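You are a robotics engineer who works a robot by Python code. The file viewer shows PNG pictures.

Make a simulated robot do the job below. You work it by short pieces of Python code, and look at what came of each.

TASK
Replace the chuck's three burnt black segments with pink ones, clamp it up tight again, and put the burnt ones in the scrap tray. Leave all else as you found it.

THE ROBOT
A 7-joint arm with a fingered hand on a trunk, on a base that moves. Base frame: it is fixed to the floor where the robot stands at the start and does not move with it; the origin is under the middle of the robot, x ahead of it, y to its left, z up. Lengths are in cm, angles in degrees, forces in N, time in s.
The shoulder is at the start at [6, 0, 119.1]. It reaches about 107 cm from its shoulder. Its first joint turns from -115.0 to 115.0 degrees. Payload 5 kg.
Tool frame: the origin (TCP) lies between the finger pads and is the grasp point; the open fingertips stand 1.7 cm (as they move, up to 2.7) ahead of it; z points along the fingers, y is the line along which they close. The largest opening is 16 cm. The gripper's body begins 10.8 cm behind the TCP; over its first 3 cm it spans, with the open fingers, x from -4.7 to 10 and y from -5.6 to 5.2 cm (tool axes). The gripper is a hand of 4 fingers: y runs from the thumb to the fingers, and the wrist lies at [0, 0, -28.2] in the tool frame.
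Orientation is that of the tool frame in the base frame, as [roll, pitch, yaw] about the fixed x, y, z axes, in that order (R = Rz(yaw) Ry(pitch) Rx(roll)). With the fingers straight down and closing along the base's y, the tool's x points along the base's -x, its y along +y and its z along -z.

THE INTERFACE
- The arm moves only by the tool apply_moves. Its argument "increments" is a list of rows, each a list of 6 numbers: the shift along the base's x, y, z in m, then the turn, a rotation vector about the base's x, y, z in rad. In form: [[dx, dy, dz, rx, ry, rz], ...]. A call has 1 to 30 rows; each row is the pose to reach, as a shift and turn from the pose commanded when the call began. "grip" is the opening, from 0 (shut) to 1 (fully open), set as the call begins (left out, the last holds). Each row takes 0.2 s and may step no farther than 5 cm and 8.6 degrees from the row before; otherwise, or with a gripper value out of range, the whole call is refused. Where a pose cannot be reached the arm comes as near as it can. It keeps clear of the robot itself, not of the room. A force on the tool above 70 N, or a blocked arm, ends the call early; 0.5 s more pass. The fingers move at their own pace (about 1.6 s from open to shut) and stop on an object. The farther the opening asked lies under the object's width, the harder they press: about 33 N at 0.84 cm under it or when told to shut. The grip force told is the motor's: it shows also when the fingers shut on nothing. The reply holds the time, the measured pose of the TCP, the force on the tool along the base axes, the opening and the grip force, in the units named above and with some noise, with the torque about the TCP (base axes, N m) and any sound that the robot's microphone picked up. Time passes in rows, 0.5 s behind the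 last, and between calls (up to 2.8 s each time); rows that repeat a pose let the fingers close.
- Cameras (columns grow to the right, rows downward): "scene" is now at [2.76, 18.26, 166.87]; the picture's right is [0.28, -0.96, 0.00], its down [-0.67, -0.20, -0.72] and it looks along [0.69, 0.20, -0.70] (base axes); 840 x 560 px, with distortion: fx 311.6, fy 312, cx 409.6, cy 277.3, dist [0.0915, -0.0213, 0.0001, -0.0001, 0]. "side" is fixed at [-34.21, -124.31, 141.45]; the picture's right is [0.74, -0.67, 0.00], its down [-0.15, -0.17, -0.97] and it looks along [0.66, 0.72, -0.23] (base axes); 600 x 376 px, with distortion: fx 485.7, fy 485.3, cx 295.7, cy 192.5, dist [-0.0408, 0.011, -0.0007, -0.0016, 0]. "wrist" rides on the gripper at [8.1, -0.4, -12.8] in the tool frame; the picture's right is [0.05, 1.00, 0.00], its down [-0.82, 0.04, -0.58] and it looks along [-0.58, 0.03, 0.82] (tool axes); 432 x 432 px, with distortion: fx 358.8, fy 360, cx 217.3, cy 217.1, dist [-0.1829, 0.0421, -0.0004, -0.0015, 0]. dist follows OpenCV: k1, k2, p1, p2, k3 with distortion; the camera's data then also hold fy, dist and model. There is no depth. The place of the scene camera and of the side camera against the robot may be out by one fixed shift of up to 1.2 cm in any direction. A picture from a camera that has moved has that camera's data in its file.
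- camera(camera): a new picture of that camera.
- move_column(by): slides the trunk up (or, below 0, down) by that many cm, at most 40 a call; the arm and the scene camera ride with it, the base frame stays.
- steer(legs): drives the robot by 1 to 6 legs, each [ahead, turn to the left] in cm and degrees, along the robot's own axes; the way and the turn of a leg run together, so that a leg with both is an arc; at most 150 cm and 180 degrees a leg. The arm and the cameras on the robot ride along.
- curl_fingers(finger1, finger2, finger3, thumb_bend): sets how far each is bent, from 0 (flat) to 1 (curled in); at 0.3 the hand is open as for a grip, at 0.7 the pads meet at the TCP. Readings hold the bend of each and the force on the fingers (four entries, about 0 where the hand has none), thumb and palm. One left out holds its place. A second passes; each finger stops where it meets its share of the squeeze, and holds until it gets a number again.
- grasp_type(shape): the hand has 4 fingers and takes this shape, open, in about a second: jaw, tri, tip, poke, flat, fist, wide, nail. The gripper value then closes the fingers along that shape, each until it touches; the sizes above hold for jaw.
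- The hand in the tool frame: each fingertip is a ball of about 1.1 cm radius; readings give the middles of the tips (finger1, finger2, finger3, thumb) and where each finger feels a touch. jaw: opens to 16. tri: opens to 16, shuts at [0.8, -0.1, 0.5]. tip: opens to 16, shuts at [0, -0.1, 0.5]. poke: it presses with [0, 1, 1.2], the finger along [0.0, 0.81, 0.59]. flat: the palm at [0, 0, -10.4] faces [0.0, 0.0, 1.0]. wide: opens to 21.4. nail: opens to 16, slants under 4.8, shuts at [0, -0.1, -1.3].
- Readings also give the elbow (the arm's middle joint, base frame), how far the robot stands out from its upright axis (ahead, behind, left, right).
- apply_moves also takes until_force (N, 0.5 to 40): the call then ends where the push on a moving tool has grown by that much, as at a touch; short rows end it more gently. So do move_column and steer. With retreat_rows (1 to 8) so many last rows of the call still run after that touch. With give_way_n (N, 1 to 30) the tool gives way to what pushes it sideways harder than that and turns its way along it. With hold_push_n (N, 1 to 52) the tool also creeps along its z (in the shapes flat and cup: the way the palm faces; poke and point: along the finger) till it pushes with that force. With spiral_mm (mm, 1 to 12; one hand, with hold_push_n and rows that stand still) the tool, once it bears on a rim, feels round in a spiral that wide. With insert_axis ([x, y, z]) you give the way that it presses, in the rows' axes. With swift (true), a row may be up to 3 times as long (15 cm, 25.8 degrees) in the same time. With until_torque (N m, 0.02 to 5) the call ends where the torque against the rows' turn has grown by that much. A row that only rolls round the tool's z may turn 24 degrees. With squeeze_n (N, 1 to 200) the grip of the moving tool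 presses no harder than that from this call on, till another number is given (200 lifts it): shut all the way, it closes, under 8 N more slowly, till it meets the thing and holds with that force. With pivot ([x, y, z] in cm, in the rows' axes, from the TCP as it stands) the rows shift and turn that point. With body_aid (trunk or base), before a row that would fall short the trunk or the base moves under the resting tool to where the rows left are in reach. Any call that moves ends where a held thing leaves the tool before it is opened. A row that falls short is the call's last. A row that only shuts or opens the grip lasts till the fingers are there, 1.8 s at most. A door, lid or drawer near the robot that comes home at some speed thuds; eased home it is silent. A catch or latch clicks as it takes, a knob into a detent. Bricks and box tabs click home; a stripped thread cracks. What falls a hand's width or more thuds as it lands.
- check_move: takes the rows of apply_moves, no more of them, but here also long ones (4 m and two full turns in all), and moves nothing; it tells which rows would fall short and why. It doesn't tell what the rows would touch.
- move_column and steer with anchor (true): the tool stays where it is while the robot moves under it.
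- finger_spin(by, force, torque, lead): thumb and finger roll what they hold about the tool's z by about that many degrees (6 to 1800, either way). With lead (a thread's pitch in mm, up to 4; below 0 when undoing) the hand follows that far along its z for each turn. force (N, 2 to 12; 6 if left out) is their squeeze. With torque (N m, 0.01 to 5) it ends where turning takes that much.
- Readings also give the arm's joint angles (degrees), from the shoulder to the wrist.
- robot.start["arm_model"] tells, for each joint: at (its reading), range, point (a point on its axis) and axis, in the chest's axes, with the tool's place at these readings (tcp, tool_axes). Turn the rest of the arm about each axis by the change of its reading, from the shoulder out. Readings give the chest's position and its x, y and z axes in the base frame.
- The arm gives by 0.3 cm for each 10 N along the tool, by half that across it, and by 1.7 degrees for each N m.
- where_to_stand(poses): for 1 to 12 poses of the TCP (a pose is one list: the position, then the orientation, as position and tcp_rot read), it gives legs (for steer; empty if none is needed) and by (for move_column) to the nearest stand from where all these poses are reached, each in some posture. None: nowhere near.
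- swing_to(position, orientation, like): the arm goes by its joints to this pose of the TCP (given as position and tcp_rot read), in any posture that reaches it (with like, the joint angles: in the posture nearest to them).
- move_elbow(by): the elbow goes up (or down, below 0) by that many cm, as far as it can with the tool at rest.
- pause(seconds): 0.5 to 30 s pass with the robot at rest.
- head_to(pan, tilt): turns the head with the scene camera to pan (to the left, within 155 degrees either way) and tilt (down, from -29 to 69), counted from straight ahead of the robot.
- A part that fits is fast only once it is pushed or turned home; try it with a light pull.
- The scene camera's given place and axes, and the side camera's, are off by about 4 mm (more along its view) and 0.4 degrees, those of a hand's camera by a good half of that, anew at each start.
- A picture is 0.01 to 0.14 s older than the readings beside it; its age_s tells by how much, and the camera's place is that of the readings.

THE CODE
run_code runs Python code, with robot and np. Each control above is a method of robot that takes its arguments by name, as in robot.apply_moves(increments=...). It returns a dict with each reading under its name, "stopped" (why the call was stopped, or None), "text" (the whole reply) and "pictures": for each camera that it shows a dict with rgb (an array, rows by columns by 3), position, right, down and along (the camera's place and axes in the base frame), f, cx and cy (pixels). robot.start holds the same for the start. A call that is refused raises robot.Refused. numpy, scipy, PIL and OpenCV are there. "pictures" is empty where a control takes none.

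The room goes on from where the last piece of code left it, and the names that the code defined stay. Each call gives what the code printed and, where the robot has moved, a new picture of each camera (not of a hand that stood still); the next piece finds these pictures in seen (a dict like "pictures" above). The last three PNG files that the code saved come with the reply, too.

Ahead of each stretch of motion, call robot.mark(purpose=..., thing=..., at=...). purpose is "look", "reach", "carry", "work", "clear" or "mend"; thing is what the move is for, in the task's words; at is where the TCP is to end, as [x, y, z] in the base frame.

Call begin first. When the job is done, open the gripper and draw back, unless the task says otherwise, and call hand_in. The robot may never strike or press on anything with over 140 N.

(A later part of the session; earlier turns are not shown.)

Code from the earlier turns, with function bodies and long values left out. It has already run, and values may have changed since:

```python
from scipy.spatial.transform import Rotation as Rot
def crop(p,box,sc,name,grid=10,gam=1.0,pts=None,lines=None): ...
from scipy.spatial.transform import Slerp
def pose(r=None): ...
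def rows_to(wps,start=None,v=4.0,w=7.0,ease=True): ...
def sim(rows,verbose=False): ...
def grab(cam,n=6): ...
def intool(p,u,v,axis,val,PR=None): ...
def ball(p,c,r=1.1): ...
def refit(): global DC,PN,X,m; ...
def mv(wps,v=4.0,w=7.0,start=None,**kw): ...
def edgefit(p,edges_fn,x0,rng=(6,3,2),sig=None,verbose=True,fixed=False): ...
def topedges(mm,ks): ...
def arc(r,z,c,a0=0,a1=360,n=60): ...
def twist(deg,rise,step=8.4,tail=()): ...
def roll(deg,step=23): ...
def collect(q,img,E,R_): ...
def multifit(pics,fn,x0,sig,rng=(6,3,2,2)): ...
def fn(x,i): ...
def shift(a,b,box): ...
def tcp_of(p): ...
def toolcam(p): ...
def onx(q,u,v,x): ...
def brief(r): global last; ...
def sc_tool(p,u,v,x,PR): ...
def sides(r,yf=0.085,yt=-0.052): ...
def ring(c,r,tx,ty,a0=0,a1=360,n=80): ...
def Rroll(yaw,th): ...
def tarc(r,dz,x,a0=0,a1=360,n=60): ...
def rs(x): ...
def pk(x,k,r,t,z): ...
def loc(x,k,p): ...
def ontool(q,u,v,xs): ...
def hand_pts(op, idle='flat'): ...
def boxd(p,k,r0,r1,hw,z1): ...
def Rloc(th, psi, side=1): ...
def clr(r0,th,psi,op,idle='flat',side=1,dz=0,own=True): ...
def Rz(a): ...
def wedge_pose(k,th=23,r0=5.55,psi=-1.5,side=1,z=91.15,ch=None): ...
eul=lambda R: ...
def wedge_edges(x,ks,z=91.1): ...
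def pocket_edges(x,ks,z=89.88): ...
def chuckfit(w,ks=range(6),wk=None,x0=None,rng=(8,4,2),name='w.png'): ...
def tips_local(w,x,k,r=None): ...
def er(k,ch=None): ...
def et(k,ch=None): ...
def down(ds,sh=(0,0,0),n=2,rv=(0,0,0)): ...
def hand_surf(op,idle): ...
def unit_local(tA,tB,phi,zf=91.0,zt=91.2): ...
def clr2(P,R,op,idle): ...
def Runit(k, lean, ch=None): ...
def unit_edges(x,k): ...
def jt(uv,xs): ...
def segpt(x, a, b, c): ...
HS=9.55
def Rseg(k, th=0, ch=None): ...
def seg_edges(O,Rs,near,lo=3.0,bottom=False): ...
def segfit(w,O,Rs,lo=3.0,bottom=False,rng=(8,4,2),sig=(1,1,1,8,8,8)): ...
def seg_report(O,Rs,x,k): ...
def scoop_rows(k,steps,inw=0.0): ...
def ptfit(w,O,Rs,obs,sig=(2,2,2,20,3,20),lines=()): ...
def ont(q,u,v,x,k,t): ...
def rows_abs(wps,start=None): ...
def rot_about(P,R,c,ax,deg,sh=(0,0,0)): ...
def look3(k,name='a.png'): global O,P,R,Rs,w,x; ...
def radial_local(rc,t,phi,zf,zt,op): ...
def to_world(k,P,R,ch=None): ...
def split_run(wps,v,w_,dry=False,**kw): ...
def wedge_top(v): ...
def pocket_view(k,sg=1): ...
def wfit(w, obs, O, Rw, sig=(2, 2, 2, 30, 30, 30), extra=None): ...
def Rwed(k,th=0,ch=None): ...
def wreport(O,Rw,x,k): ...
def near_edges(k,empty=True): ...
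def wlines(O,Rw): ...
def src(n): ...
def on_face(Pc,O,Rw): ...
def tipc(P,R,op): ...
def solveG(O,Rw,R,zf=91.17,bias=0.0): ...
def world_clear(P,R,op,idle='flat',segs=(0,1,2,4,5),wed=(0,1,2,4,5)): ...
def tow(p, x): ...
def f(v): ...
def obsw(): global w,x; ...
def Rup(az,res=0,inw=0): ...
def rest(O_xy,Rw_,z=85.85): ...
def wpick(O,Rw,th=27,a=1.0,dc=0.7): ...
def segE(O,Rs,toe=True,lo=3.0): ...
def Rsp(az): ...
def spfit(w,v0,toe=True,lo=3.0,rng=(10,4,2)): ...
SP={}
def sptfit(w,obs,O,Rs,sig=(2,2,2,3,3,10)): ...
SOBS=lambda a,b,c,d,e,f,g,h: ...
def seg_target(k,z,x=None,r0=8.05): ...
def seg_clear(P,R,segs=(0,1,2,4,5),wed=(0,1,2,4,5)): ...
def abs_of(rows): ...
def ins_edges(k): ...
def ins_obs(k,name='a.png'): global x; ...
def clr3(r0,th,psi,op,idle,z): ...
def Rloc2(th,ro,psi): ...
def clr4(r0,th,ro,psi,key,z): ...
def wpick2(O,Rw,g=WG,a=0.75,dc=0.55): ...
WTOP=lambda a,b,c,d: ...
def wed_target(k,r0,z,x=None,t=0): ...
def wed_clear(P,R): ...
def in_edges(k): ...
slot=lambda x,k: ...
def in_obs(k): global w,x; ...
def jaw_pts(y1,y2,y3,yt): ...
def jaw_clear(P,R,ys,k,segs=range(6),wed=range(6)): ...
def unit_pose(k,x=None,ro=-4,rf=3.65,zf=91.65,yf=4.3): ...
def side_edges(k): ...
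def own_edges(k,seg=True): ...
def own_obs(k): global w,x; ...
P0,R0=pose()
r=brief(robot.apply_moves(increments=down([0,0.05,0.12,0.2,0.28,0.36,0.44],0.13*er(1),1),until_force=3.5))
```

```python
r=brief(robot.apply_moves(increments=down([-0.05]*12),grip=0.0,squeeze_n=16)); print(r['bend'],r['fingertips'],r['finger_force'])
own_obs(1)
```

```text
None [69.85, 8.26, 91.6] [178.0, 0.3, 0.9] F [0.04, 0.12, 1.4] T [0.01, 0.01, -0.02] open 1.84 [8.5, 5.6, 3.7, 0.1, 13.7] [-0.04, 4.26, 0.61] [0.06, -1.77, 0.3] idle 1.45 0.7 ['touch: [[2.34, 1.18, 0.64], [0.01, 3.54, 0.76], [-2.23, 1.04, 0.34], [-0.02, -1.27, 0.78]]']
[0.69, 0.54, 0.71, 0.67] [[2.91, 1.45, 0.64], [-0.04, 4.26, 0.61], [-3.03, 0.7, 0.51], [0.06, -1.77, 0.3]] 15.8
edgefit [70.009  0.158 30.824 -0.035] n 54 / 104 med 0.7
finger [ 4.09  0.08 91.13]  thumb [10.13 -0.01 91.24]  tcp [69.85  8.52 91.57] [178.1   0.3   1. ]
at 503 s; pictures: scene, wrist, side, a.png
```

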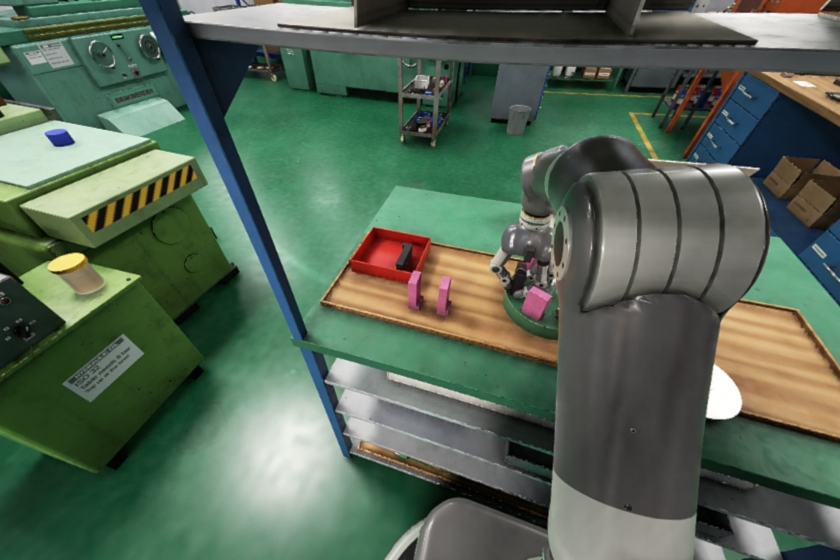

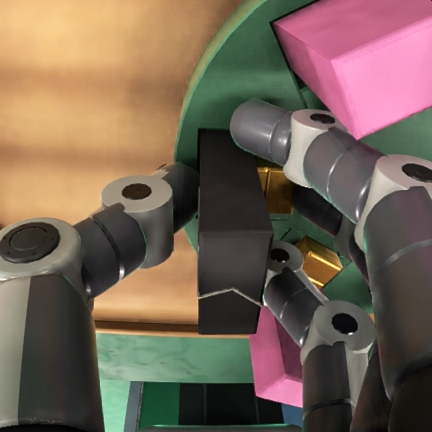

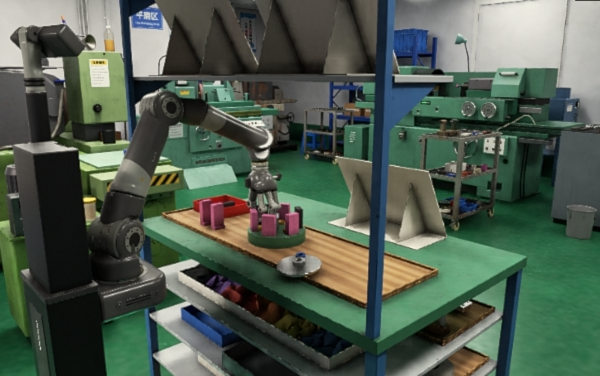

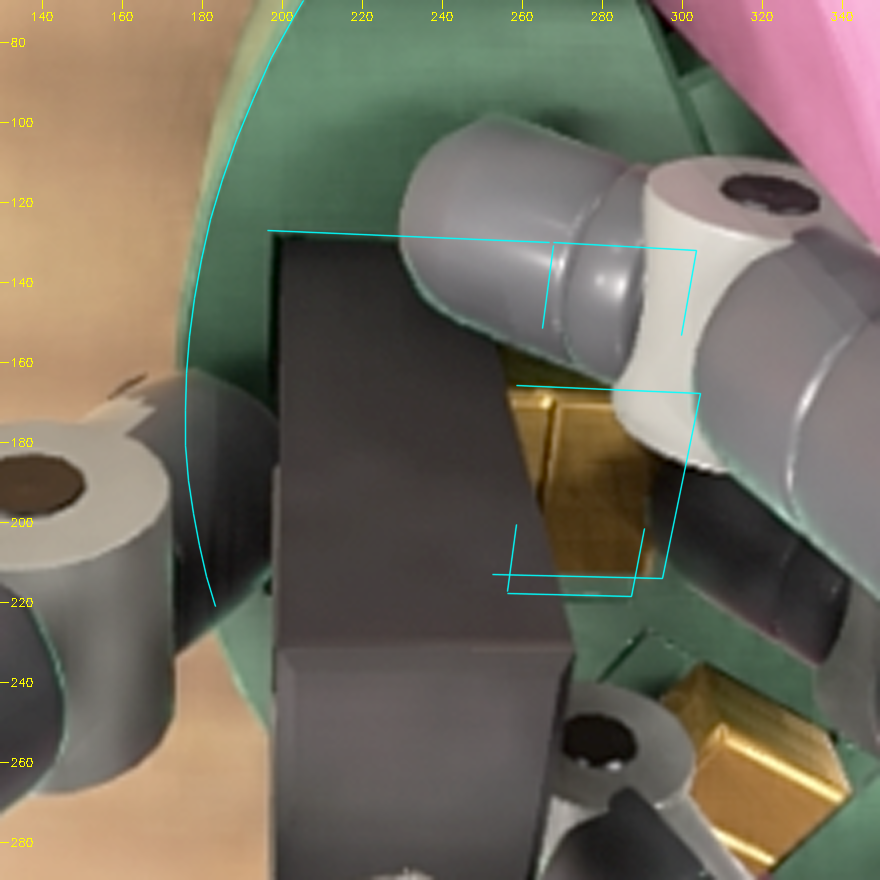

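```python
robot.mark(purpose='carry',thing='left burnt segment with its wedge, out onto the board',at=[76,22,90.1])
r=brief(robot.apply_moves(increments=down([-0.1,-0.3,-0.6,-0.95,-1.3,-1.6,-1.6,-1.6]),until_force=12)); print(r['bend'],r['fingertips'])
w=grab('wrist',3); crop(w,(130,70,350,290),4,'a.png',grid=20,gam=.6)
```

```text
None [69.88, 8.25, 92.8] [178.2, 0.3, 0.9] F [-0.18, 3.34, -8.86] T [0.04, -0.03, -0.05] open 1.34 [7.9, 2.7, 8.0, 0.0, 10.6] [-0.03, 3.78, 0.51] [-0.07, -1.38, 0.31] idle 0.91 0.57 ['touch: [[2.24, 1.25, 0.32], [0.07, 3.66, 1.7], [-2.17, 1.16, 0.08], [0.02, -0.45, 0.42]]']
[0.71, 0.56, 0.72, 0.68] [[3.0, 0.91, 0.45], [-0.03, 3.78, 0.51], [-3.01, 0.57, 0.55], [-0.07, -1.38, 0.31]]
at 504 s; pictures: scene, wrist, side, a.png
```

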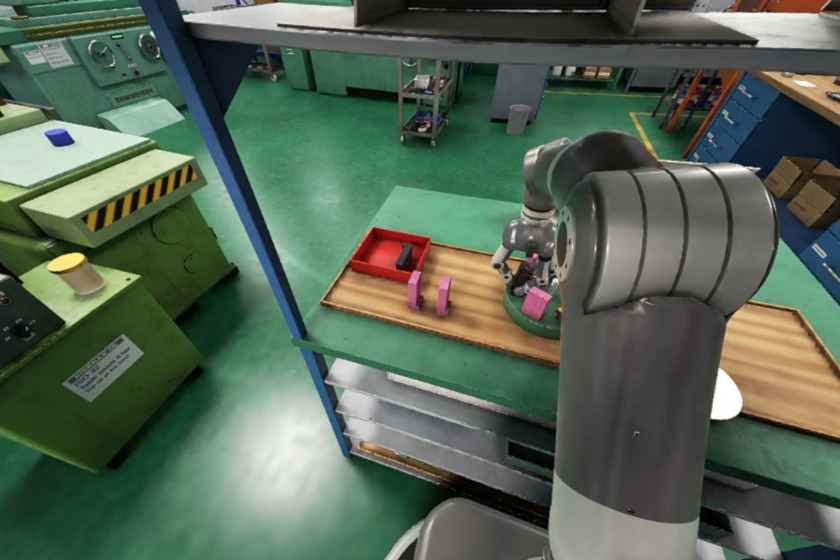

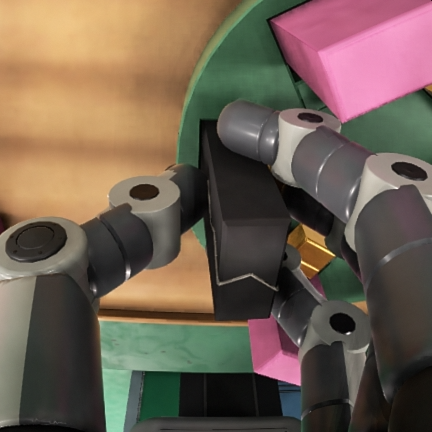

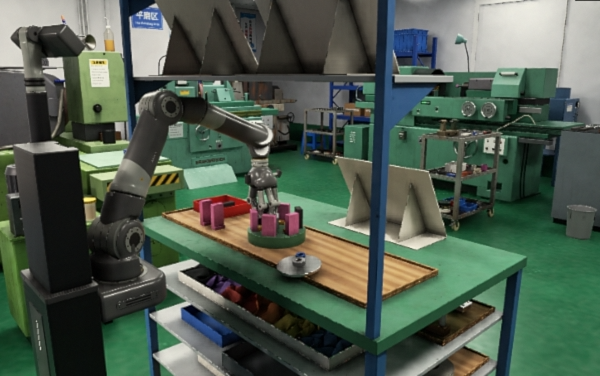

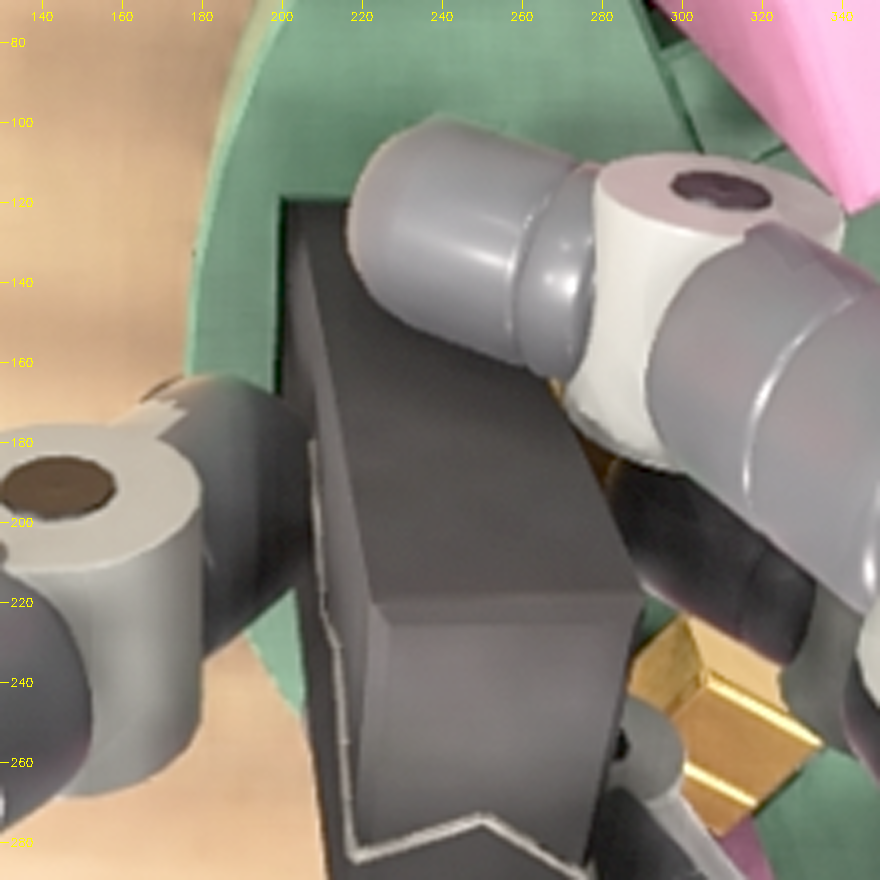

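```python
P0,R0=pose()
robot.mark(purpose='mend',thing='grip on the left burnt segment and its wedge',at=[float(P0[0]),float(P0[1]+.33),91.55])
r=brief(robot.apply_moves(increments=down([0.1,0.25,0.25],0.33*er(1),2,np.radians(1.0)*R0[:,0]))); print(r['bend'],r['fingertips'])
r=brief(robot.curl_fingers(finger2=0.505)); print(r['bend'],r['fingertips'])
w=grab('wrist',3); crop(w,(130,70,350,290),4,'a.png',grid=20,gam=.6)
```

```text
None [70.07, 8.43, 92.82] [178.9, 0.3, 0.9] F [0.1, -0.8, -3.1] T [-0.07, -0.01, -0.01] open 1.33 [8.0, 4.8, 8.1, 0.0, 9.4] [-0.02, 3.95, 0.5] [-0.07, -1.38, 0.31] idle 0.91 0.57 ['touch: [[2.24, 1.23, 0.27], [0.15, 3.83, 1.71], [-2.21, 1.26, 0.03], [0.01, -0.34, 0.36]]']
[0.71, 0.56, 0.72, 0.68] [[3.0, 0.91, 0.45], [-0.02, 3.95, 0.5], [-3.01, 0.57, 0.55], [-0.07, -1.38, 0.31]]
None [70.01, 8.61, 92.82] [179.1, 0.3, 1.0] F [0.12, 0.16, -2.72] T [0.0, 0.02, 0.01] open 2.2 [9.1, 0.5, 8.8, 0.1, 8.7] [0.02, 5.11, 0.6] [-0.03, -1.21, 0.21] idle 0.91 0.57 ['touch: [[2.14, 1.34, 0.13], [-0.01, 7.8, -2.23], [-2.16, 1.34, 0.02], [0.01, -0.15, 0.32]]']
[0.71, 0.5, 0.72, 0.69] [[3.0, 0.91, 0.45], [0.02, 5.11, 0.6], [-3.01, 0.57, 0.55], [-0.03, -1.21, 0.21]]
at 506 s; pictures: scene, wrist, side, a.png
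```

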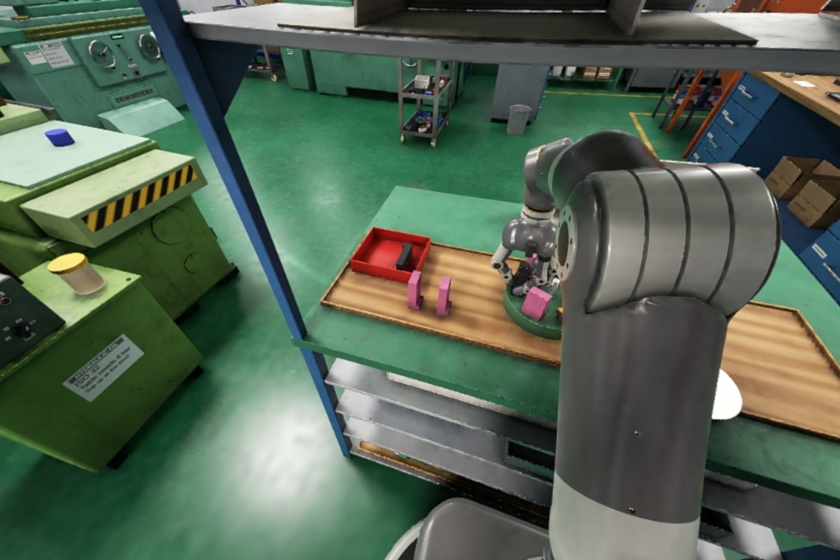

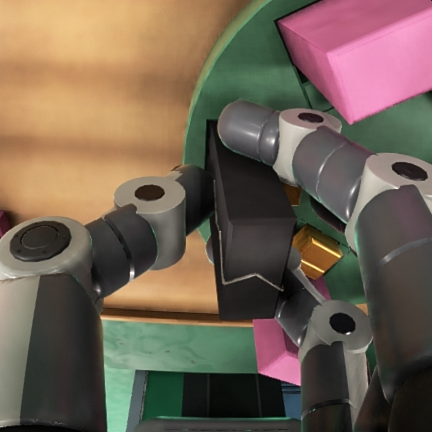

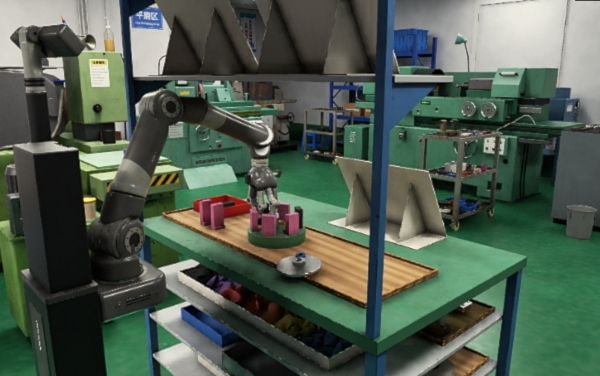

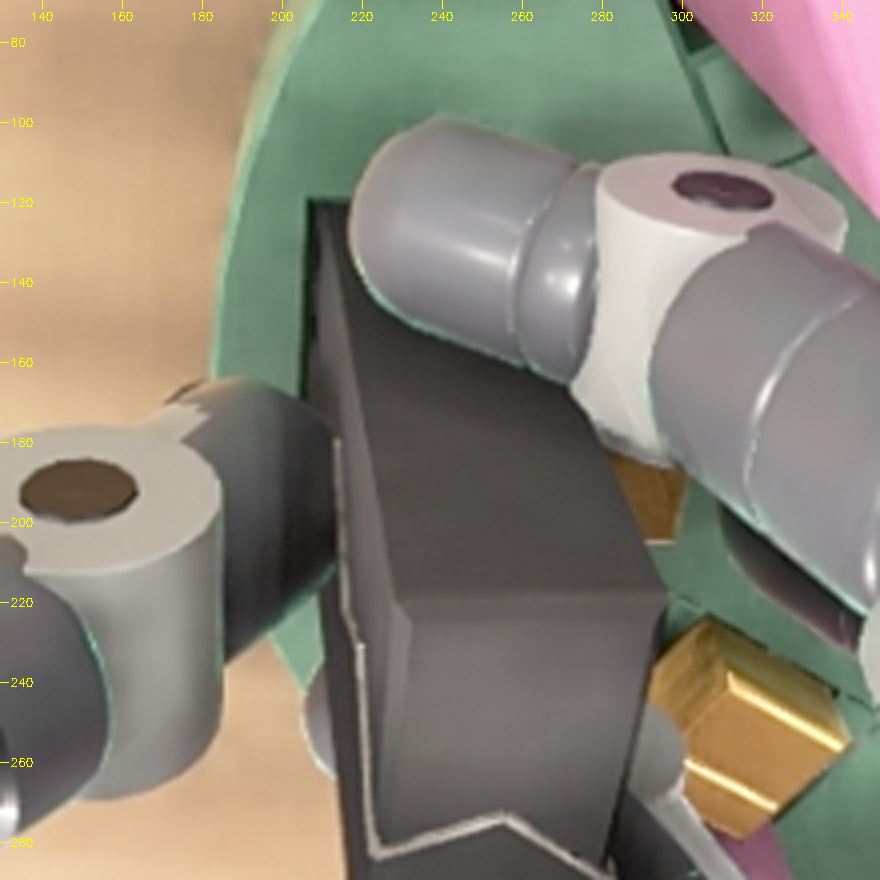

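```python
r=brief(robot.curl_fingers(finger2=0.52,thumb_bend=0.67)); print(r['bend'],r['fingertips'])
r=brief(robot.apply_moves(increments=down([0.25,0.55,0.8,1.0,1.2,1.35,1.5,1.6,1.6,1.6,1.6],0.15*er(1),2),until_force=24)); print(r['bend'],r['fingertips'])
x=np.r_[69.93,0.15,30.7,-0.06]; own_obs(1)
```

```text
None [70.01, 8.57, 92.82] [179.1, 0.3, 1.0] F [0.26, 1.27, -2.53] T [0.05, -0.02, 0.03] open 2.52 [9.3, 0.0, 8.9, 0.0, 0.0] [0.02, 4.6, 0.58] [-0.04, -1.71, 0.16] idle 0.91 0.57 ['touch: [[2.22, 1.27, 0.17], -, [-2.18, 1.17, 0.01], -]']
[0.71, 0.52, 0.71, 0.66] [[3.0, 0.91, 0.45], [0.02, 4.6, 0.58], [-3.01, 0.57, 0.55], [-0.04, -1.71, 0.16]]
None [70.05, 8.64, 91.64] [178.9, 0.1, 1.0] F [-0.58, -0.38, 8.63] T [-0.12, -0.02, 0.02] open 2.36 [8.7, 2.3, 9.1, 0.0, 0.4] [-0.01, 4.74, 0.56] [0.03, -1.67, 0.29] idle 0.63 0.34 ['touch: [[2.2, 1.08, 0.08], [0.0, 3.74, 0.85], [-2.18, 1.04, -0.01], [-0.07, -0.42, 0.3]]']
[0.71, 0.52, 0.72, 0.67] [[3.03, 0.63, 0.35], [-0.01, 4.74, 0.56], [-3.04, 0.34, 0.43], [0.03, -1.67, 0.29]]
edgefit [69.894 -0.054 31.736 -0.433] n 47 / 104 med 0.24
finger [ 3.94 -0.19 91.58]  thumb [10.36 -0.31 91.71]  tcp [69.9   8.64 91.6 ] [178.8   0.2   1. ]
at 510 s; pictures: scene, wrist, side, a.png
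```

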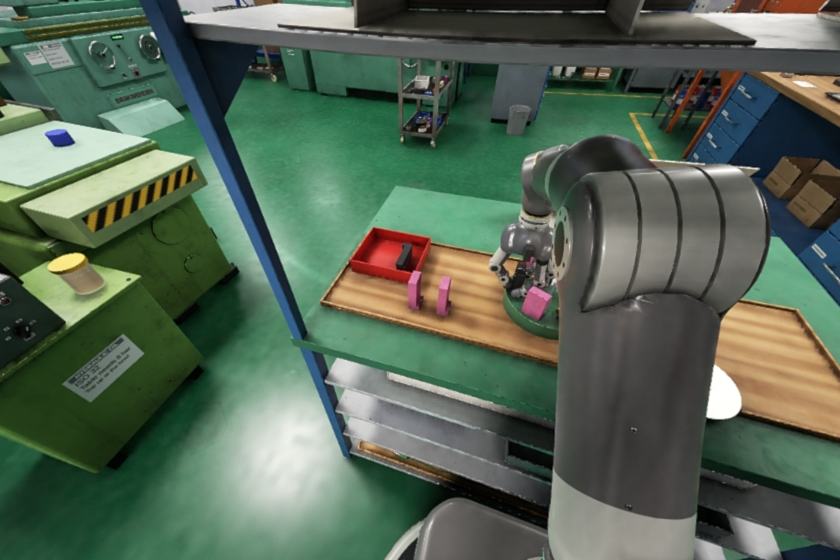

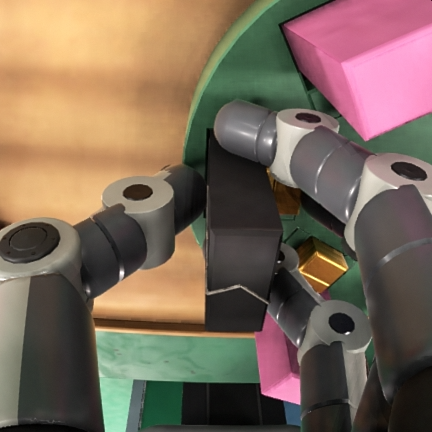

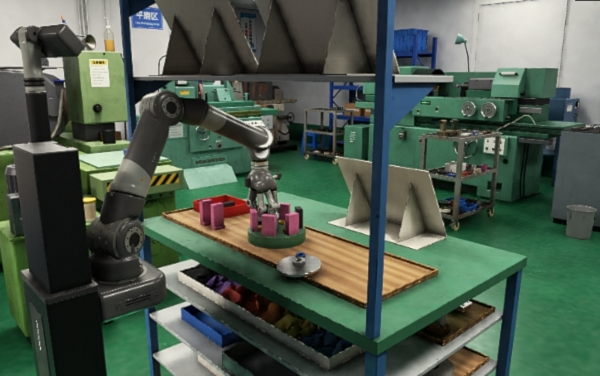

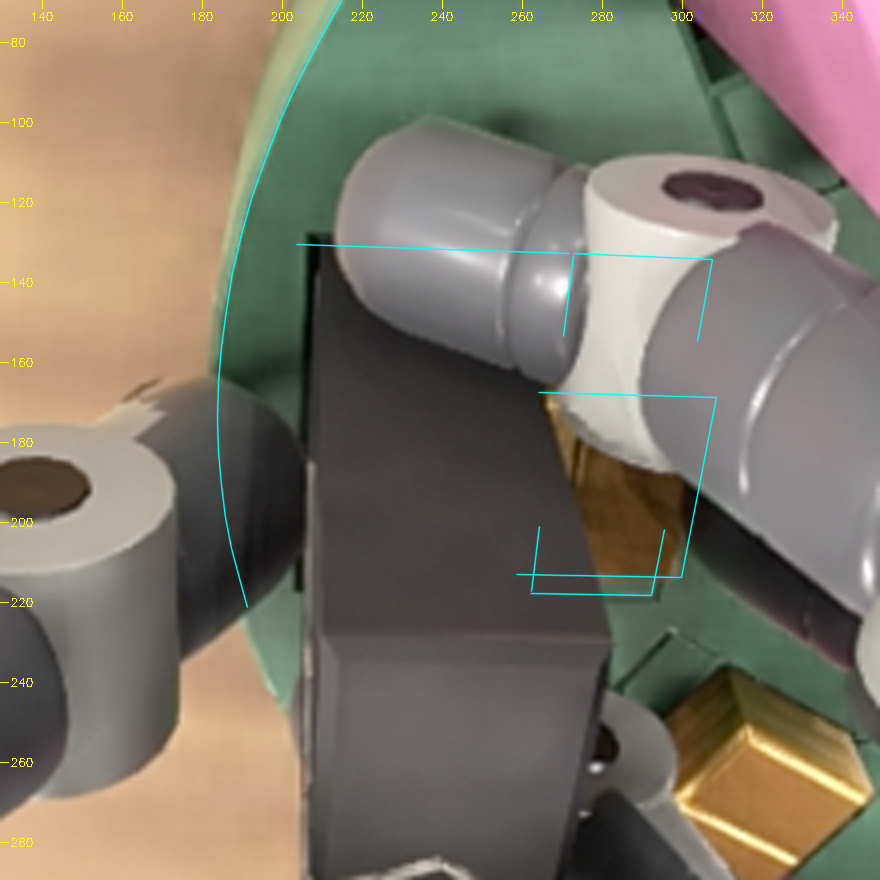

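```python
P0,R0=pose()
r=brief(robot.apply_moves(increments=down([0,0,0,0],n=2,rv=np.radians(1.8)*R0[:,0]),pivot=[float(a) for a in R0@[0,-1.7,0.3]],until_force=14)); print(r['bend'],r['fingertips'])
r=brief(robot.apply_moves(increments=down([0,0,0,-0.1,-0.2,-0.28,-0.28,-0.28,-0.28],0.1*er(1),4),grip=0.0,squeeze_n=16)); print(r['bend'],r['fingertips'],r['finger_force'])
w=grab('wrist',3); crop(w,(130,70,350,290),4,'a.png',grid=20,gam=.6)
```

```text
None [70.07, 8.65, 91.63] [-179.8, -0.1, 0.9] F [-1.03, -0.75, 10.34] T [-0.39, -0.01, -0.01] open 2.35 [8.5, 8.5, 9.0, 0.1, 2.4] [-0.06, 4.71, 0.74] [0.06, -1.46, 0.15] idle 0.78 0.41 ['touch: [[2.16, 1.17, 0.21], [-0.13, 4.63, 1.73], [-2.23, 1.06, 0.0], [-0.05, -0.38, 0.15]]']
[0.71, 0.51, 0.72, 0.67] [[2.99, 0.78, 0.48], [-0.06, 4.71, 0.74], [-2.95, 0.41, 0.46], [0.06, -1.46, 0.15]]
None [69.92, 8.54, 91.6] [-179.6, 0.0, 0.9] F [0.35, -2.32, 4.27] T [-0.15, -0.03, 0.01] open 1.57 [9.3, 6.8, 8.6, 0.1, 11.0] [0.04, 4.71, 0.6] [0.07, -1.38, 0.22] idle 0.68 0.32 ['touch: [[2.21, 1.01, 0.11], [-0.04, 4.04, 1.0], [-2.25, 0.97, -0.04], [0.01, -0.4, 0.13]]']
[0.72, 0.52, 0.72, 0.68] [[2.96, 0.68, 0.57], [0.04, 4.71, 0.6], [-3.05, 0.32, 0.42], [0.07, -1.38, 0.22]] 16.3
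at 513 s; pictures: scene, wrist, side, a.png
```

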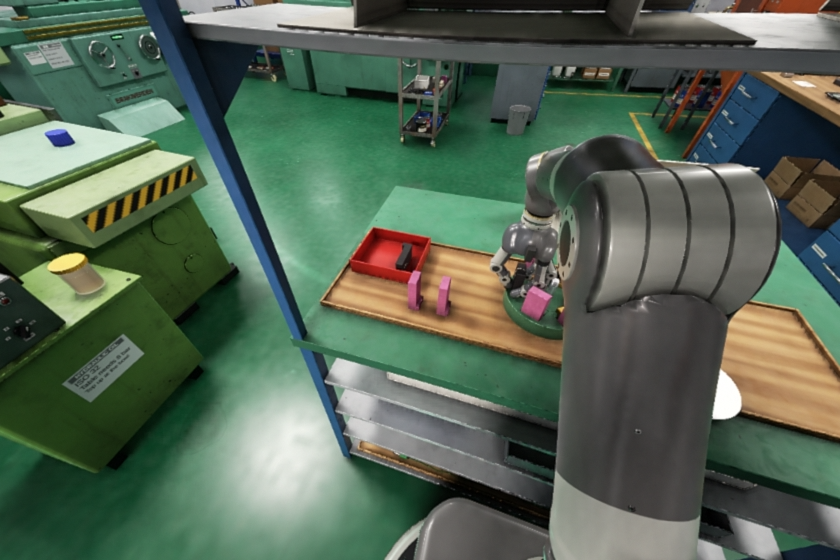

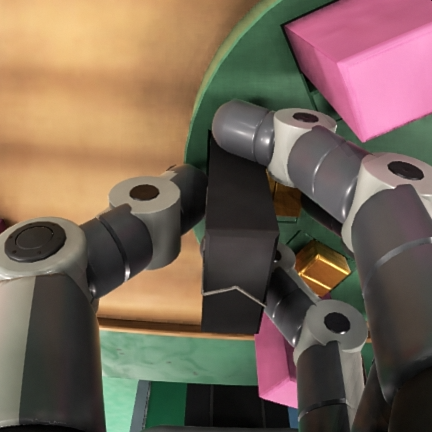

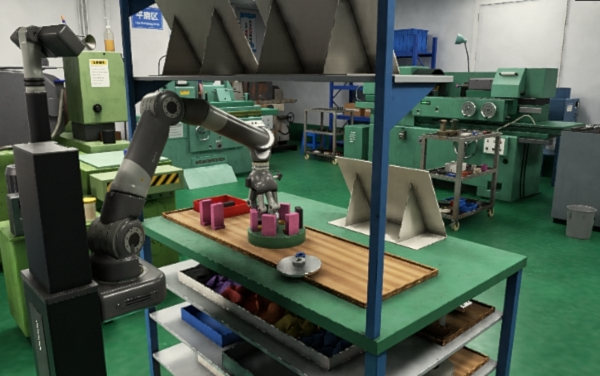

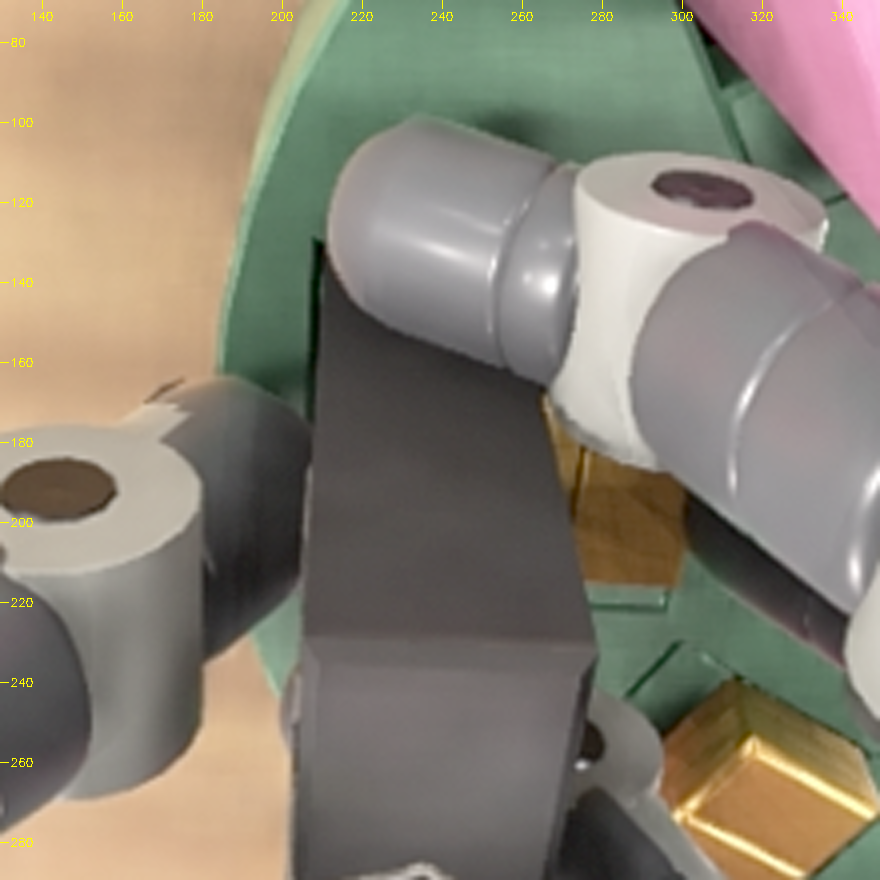

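```python
robot.mark(purpose='carry',thing='left burnt segment with its wedge, out onto the board',at=[76,22,90.1])
r=brief(robot.apply_moves(increments=down([-0.15,-0.35,-0.6,-0.9,-1.25,-1.6,-1.85,-1.85,-1.85],-0.07*er(1),2),until_force=16)); print(r['bend'],r['fingertips'])
w=grab('wrist',3); crop(w,(130,70,350,290),4,'a.png',grid=20,gam=.6)
```

```text
None [69.96, 8.67, 93.47] [-179.1, 0.2, 0.9] F [0.14, -1.54, -4.13] T [0.0, 0.01, 0.04] open 1.56 [9.2, 5.4, 8.9, 0.0, 10.0] [0.04, 4.71, 0.6] [0.07, -1.38, 0.22] idle 0.68 0.32 ['touch: [[2.2, 1.08, 0.06], [-0.05, 3.94, 0.73], [-2.14, 0.99, 0.04], [-0.02, -0.42, 0.21]]']
[0.72, 0.52, 0.72, 0.68] [[2.96, 0.68, 0.57], [0.04, 4.71, 0.6], [-3.05, 0.32, 0.42], [0.07, -1.38, 0.22]]
at 515 s; pictures: scene, wrist, side, a.png
```

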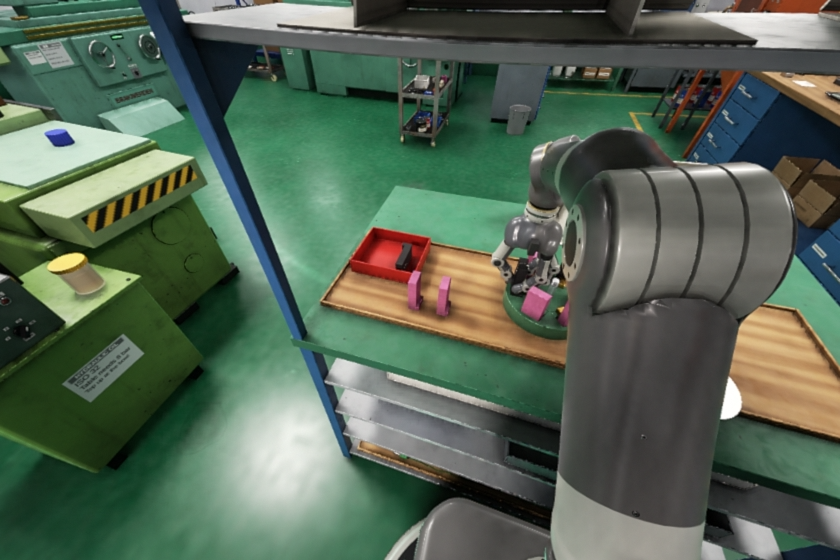

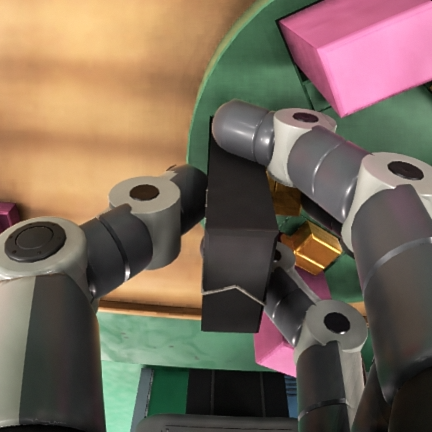

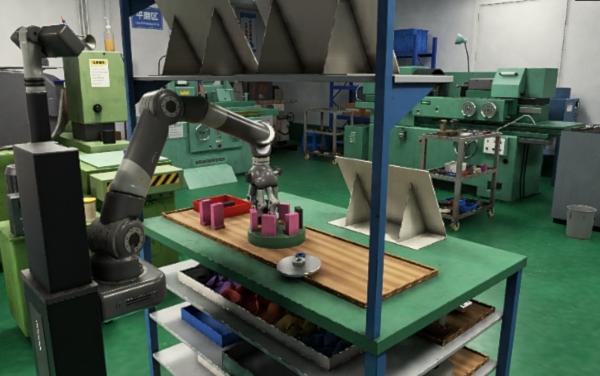

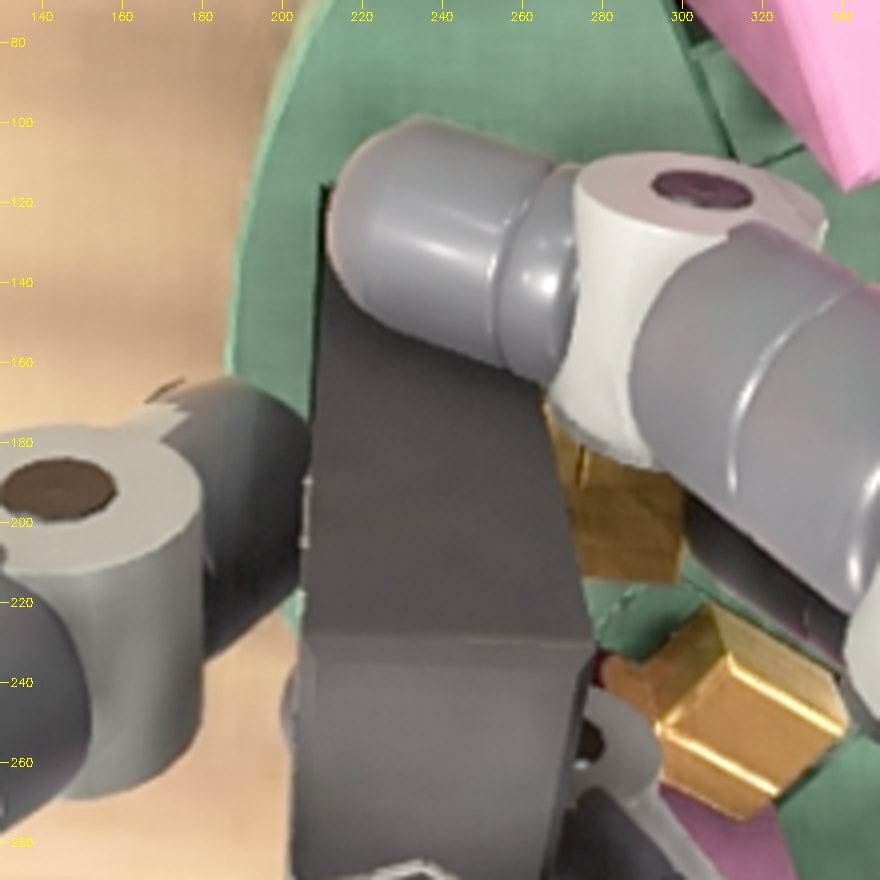

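```python
P,R=tcp_of(w)
O,Rs=ptfit(w,P+R@np.array([0,0.6,4.3]),Rseg(1),[((1,2.2,HS),(277.8,229.5)),((-1,2.2,HS),(204.8,229)),((-1,-2.2,HS),(202,331.5)),((1,-2.2,HS),(259,332))],sig=(2,2,.3,1,5,3),lines=[((-1,2.2,0),(-1,2.2,3),(209.5,150)),((1,2.2,0),(1,2.2,3),(265.3,170))])
Ut,Rut=R.T@(O-P),R.T@Rs; print(Ut.round(2),Rut.round(3))
azp=160; WP1=np.array([76.5,23.5,85.85]); eo=Rsp(azp)[:,0]
RP=Rsp(azp+180)@Rut.T; PP=WP1+3.3*eo-RP@Ut; print(PP,eul(RP))
P0,R0=pose(); sl=Slerp([0,1],Rot.from_matrix([R0,RP]))
first=[(P0+[0,-0.04,h],R0) for h in (0.3,0.75,1.2,1.55)]
wps=[(P0+[0,2.5,1.7],R0),(P0+[0.3,9,1.7],sl(.08).as_matrix()),(np.array([72.5,22.5,94.3]),sl(.6).as_matrix()),(PP+[0,0,0.9],RP)]
rr=rows_to(wps,start=first[-1],v=1.8,w=6.5); ab=first+[(first[-1][0]+100*np.array(a[:3]),Rot.from_rotvec(a[3:]).as_matrix()@R0) for a in rr]
rows=rows_abs(ab); sim(rows)
def spare_clear(pw,rad,ids):
    o=9
    for i in ids:
        d=np.c_[np.abs(pw[:,0]-SP[i][0])-2.2,np.abs(pw[:,1]-SP[i][1])-1,pw[:,2]-95.45]; o=min(o,(np.linalg.norm(np.maximum(d,0),axis=1)+np.minimum(d.max(1),0)-rad).min())
    return round(float(o),2)
H=jaw_pts(0.7,4.7,0.4,-1.4)
nb=[min(jaw_clear(p,R_,(0.7,4.7,0.4,-1.4),1)['nb']) for p,R_ in ab]; sp=[spare_clear(H[:,:3]@R_.T+p,H[:,3],(1,2)) for p,R_ in ab+[(PP+1.0*eo,RP)]]; print(nb,sp)
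if min(nb)>0.4 and min(sp)>0.5:
    r=brief(robot.apply_moves(increments=rows)); print(r['bend'])
    r=brief(robot.apply_moves(increments=down([0.25,0.5,0.7,0.85,1.0,1.15,1.3,1.45]),until_force=6)); print(r['bend'])
    w=grab('wrist',3); crop(w,(130,70,350,340),3.5,'a.png',grid=20,gam=.6)
```

```text
res [ 0.4  1.2 -0.4 -0.9 -0.  -0.7  0.6  0.3 -0.2 -0.4]
[-0.04  0.71  4.33] [[ 0.008  1.     0.005]
 [ 1.    -0.007 -0.008]
 [-0.008  0.005 -1.   ]]
[72.773 24.886 90.183] [-179.53567231001378, -0.28900194845639404, 69.56999960362434]
n 21 end q [-24.  36.  -2.  73. -22.  85.  17.] max err 0.0 min shelf gap 5.9
[0.72, 0.72, 0.72, 0.72, 0.7, 0.76, 1.97, 3.31, 4.24, 5.52, 5.96, 6.43, 7.02, 7.83, 8.82, 9.94, 10.91, 12.02, 13.25, 14.24, 14.72] [9.0, 9.0, 9.0, 9.0, 9.0, 9.0, 7.96, 6.95, 6.17, 5.58, 5.24, 5.04, 4.95, 4.76, 4.59, 4.31, 3.63, 2.98, 2.41, 2.12, 2.05, 1.04]
None [72.84, 24.78, 90.97] [-179.6, -0.5, 69.6] F [-0.9, 0.0, -0.7] T [0.05, 0.03, 0.0] open 1.21 [9.8, 3.9, 10.2, 0.0, 12.5] [0.01, 4.23, 0.65] [0.0, -1.16, 0.28] idle 0.67 0.32 ['touch: [[2.13, 1.11, 0.01], [-0.09, 3.77, 1.42], [-2.19, 0.51, 0.31], [0.02, -0.18, 0.37]]']
[0.72, 0.54, 0.73, 0.69]
stopped in row 3: the force on the tool changed by as much as was asked; the commanded pose now lies on the row's line, as far along as the tool got [72.83, 24.77, 90.95] [-179.8, -0.4, 69.6] F [-0.6, 0.6, -0.2] T [0.02, -0.05, -0.04] open 1.22 [10.2, 4.1, 9.9, 0.0, 11.4] [0.01, 4.23, 0.65] [0.0, -1.16, 0.28] idle 0.67 0.2 ['touch: [[2.19, 1.14, -0.02], [-0.01, 3.82, 1.45], [-2.16, 0.38, 0.43], [-0.02, -0.18, 0.45]]']
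[0.72, 0.54, 0.73, 0.69]
at 521 s; pictures: scene, wrist, side, a.png
```

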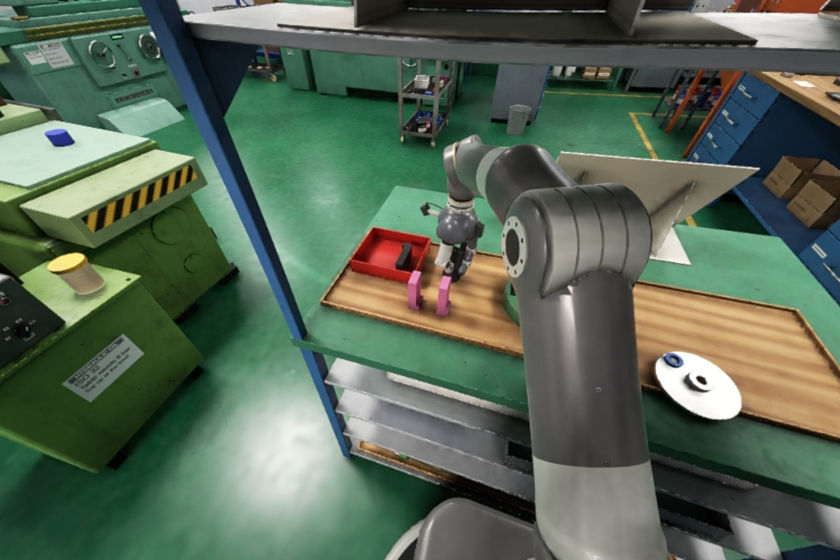

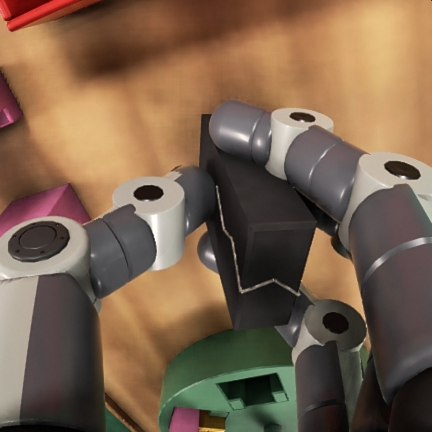

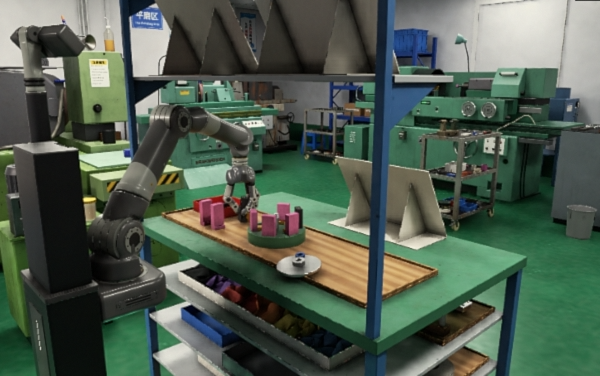

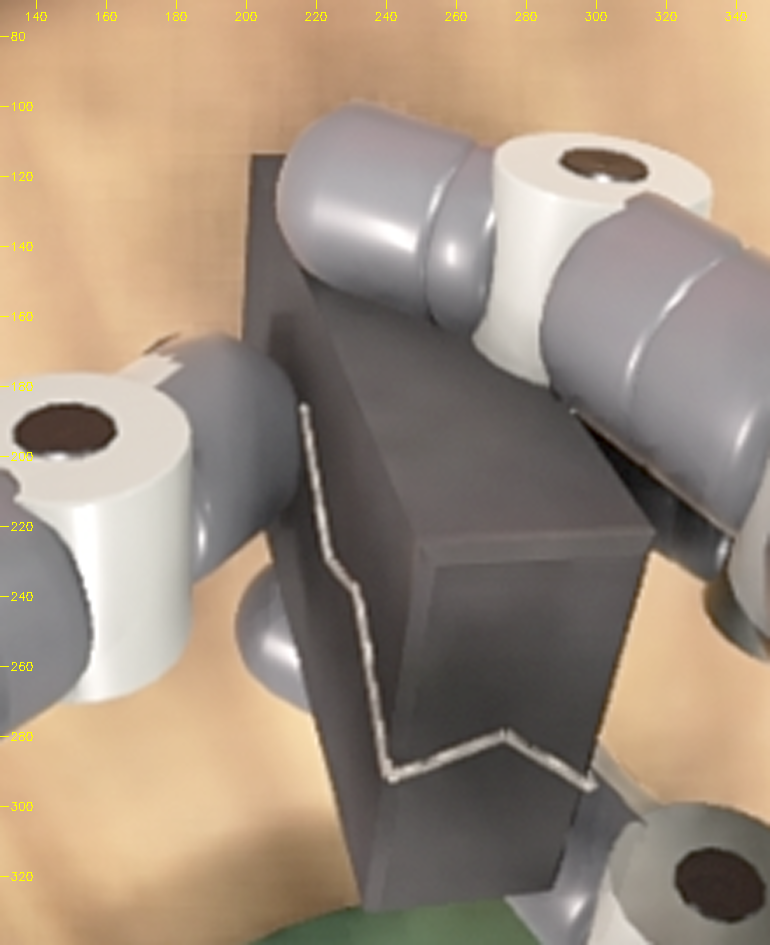

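```python
P,R=tcp_of(w)
O,Rs=sptfit(w,[((1,2.2,HS),(316.5,221.5)),((-1,2.2,HS),(249,224.5)),((-1,-2.2,HS),(234,330.3)),((1,-2.2,HS),(287,324.5)),((-1,2.2,0),(201,114))],P+R@Ut,R@Rut,sig=(2,2,1,20,20,10))
Ut,Rut=R.T@(O-P),R.T@Rs; print(Ut.round(2),Rut.round(3),'toe edge z',[(O+Rs@[1.75,b,0])[2].round(2) for b in(2.2,-2.2)],'tilt in',np.degrees(np.arcsin(-Rs[:,2]@eo)).round(1))
r=brief(robot.curl_fingers(finger2=0.45)); print(r['bend'])
w=grab('wrist',3); crop(w,(130,70,380,340),3.2,'a.png',grid=20,gam=.6)
crop(grab('scene',10),(425,225,495,300),12,'s.png',gam=.7)
```

```text
res [ 0.1  0.1  0.   0.1 -0.9 -0.1  0.8 -0.3 -0.   0.2]
[-0.14  0.11  4.38] [[-0.027  0.999  0.024]
 [ 0.985  0.023  0.172]
 [ 0.171  0.028 -0.985]] toe edge z [np.float64(86.2), np.float64(86.29)] tilt in 10.2
None [72.72, 24.7, 90.97] [-179.6, -0.4, 69.6] F [-0.4, -0.14, -2.05] T [0.02, 0.09, 0.02] open 1.99 [9.8, 0.0, 9.7, 0.0, 8.0] [0.02, 5.89, 0.71] [0.04, -1.08, 0.15] idle 0.67 0.18 ['touch: [[2.24, 1.05, 0.11], -, [-2.23, 0.21, 0.37], [-0.04, -0.16, 0.32]]']
[0.72, 0.46, 0.73, 0.69]
at 522 s; pictures: scene, wrist, side, a.png, s.png
```

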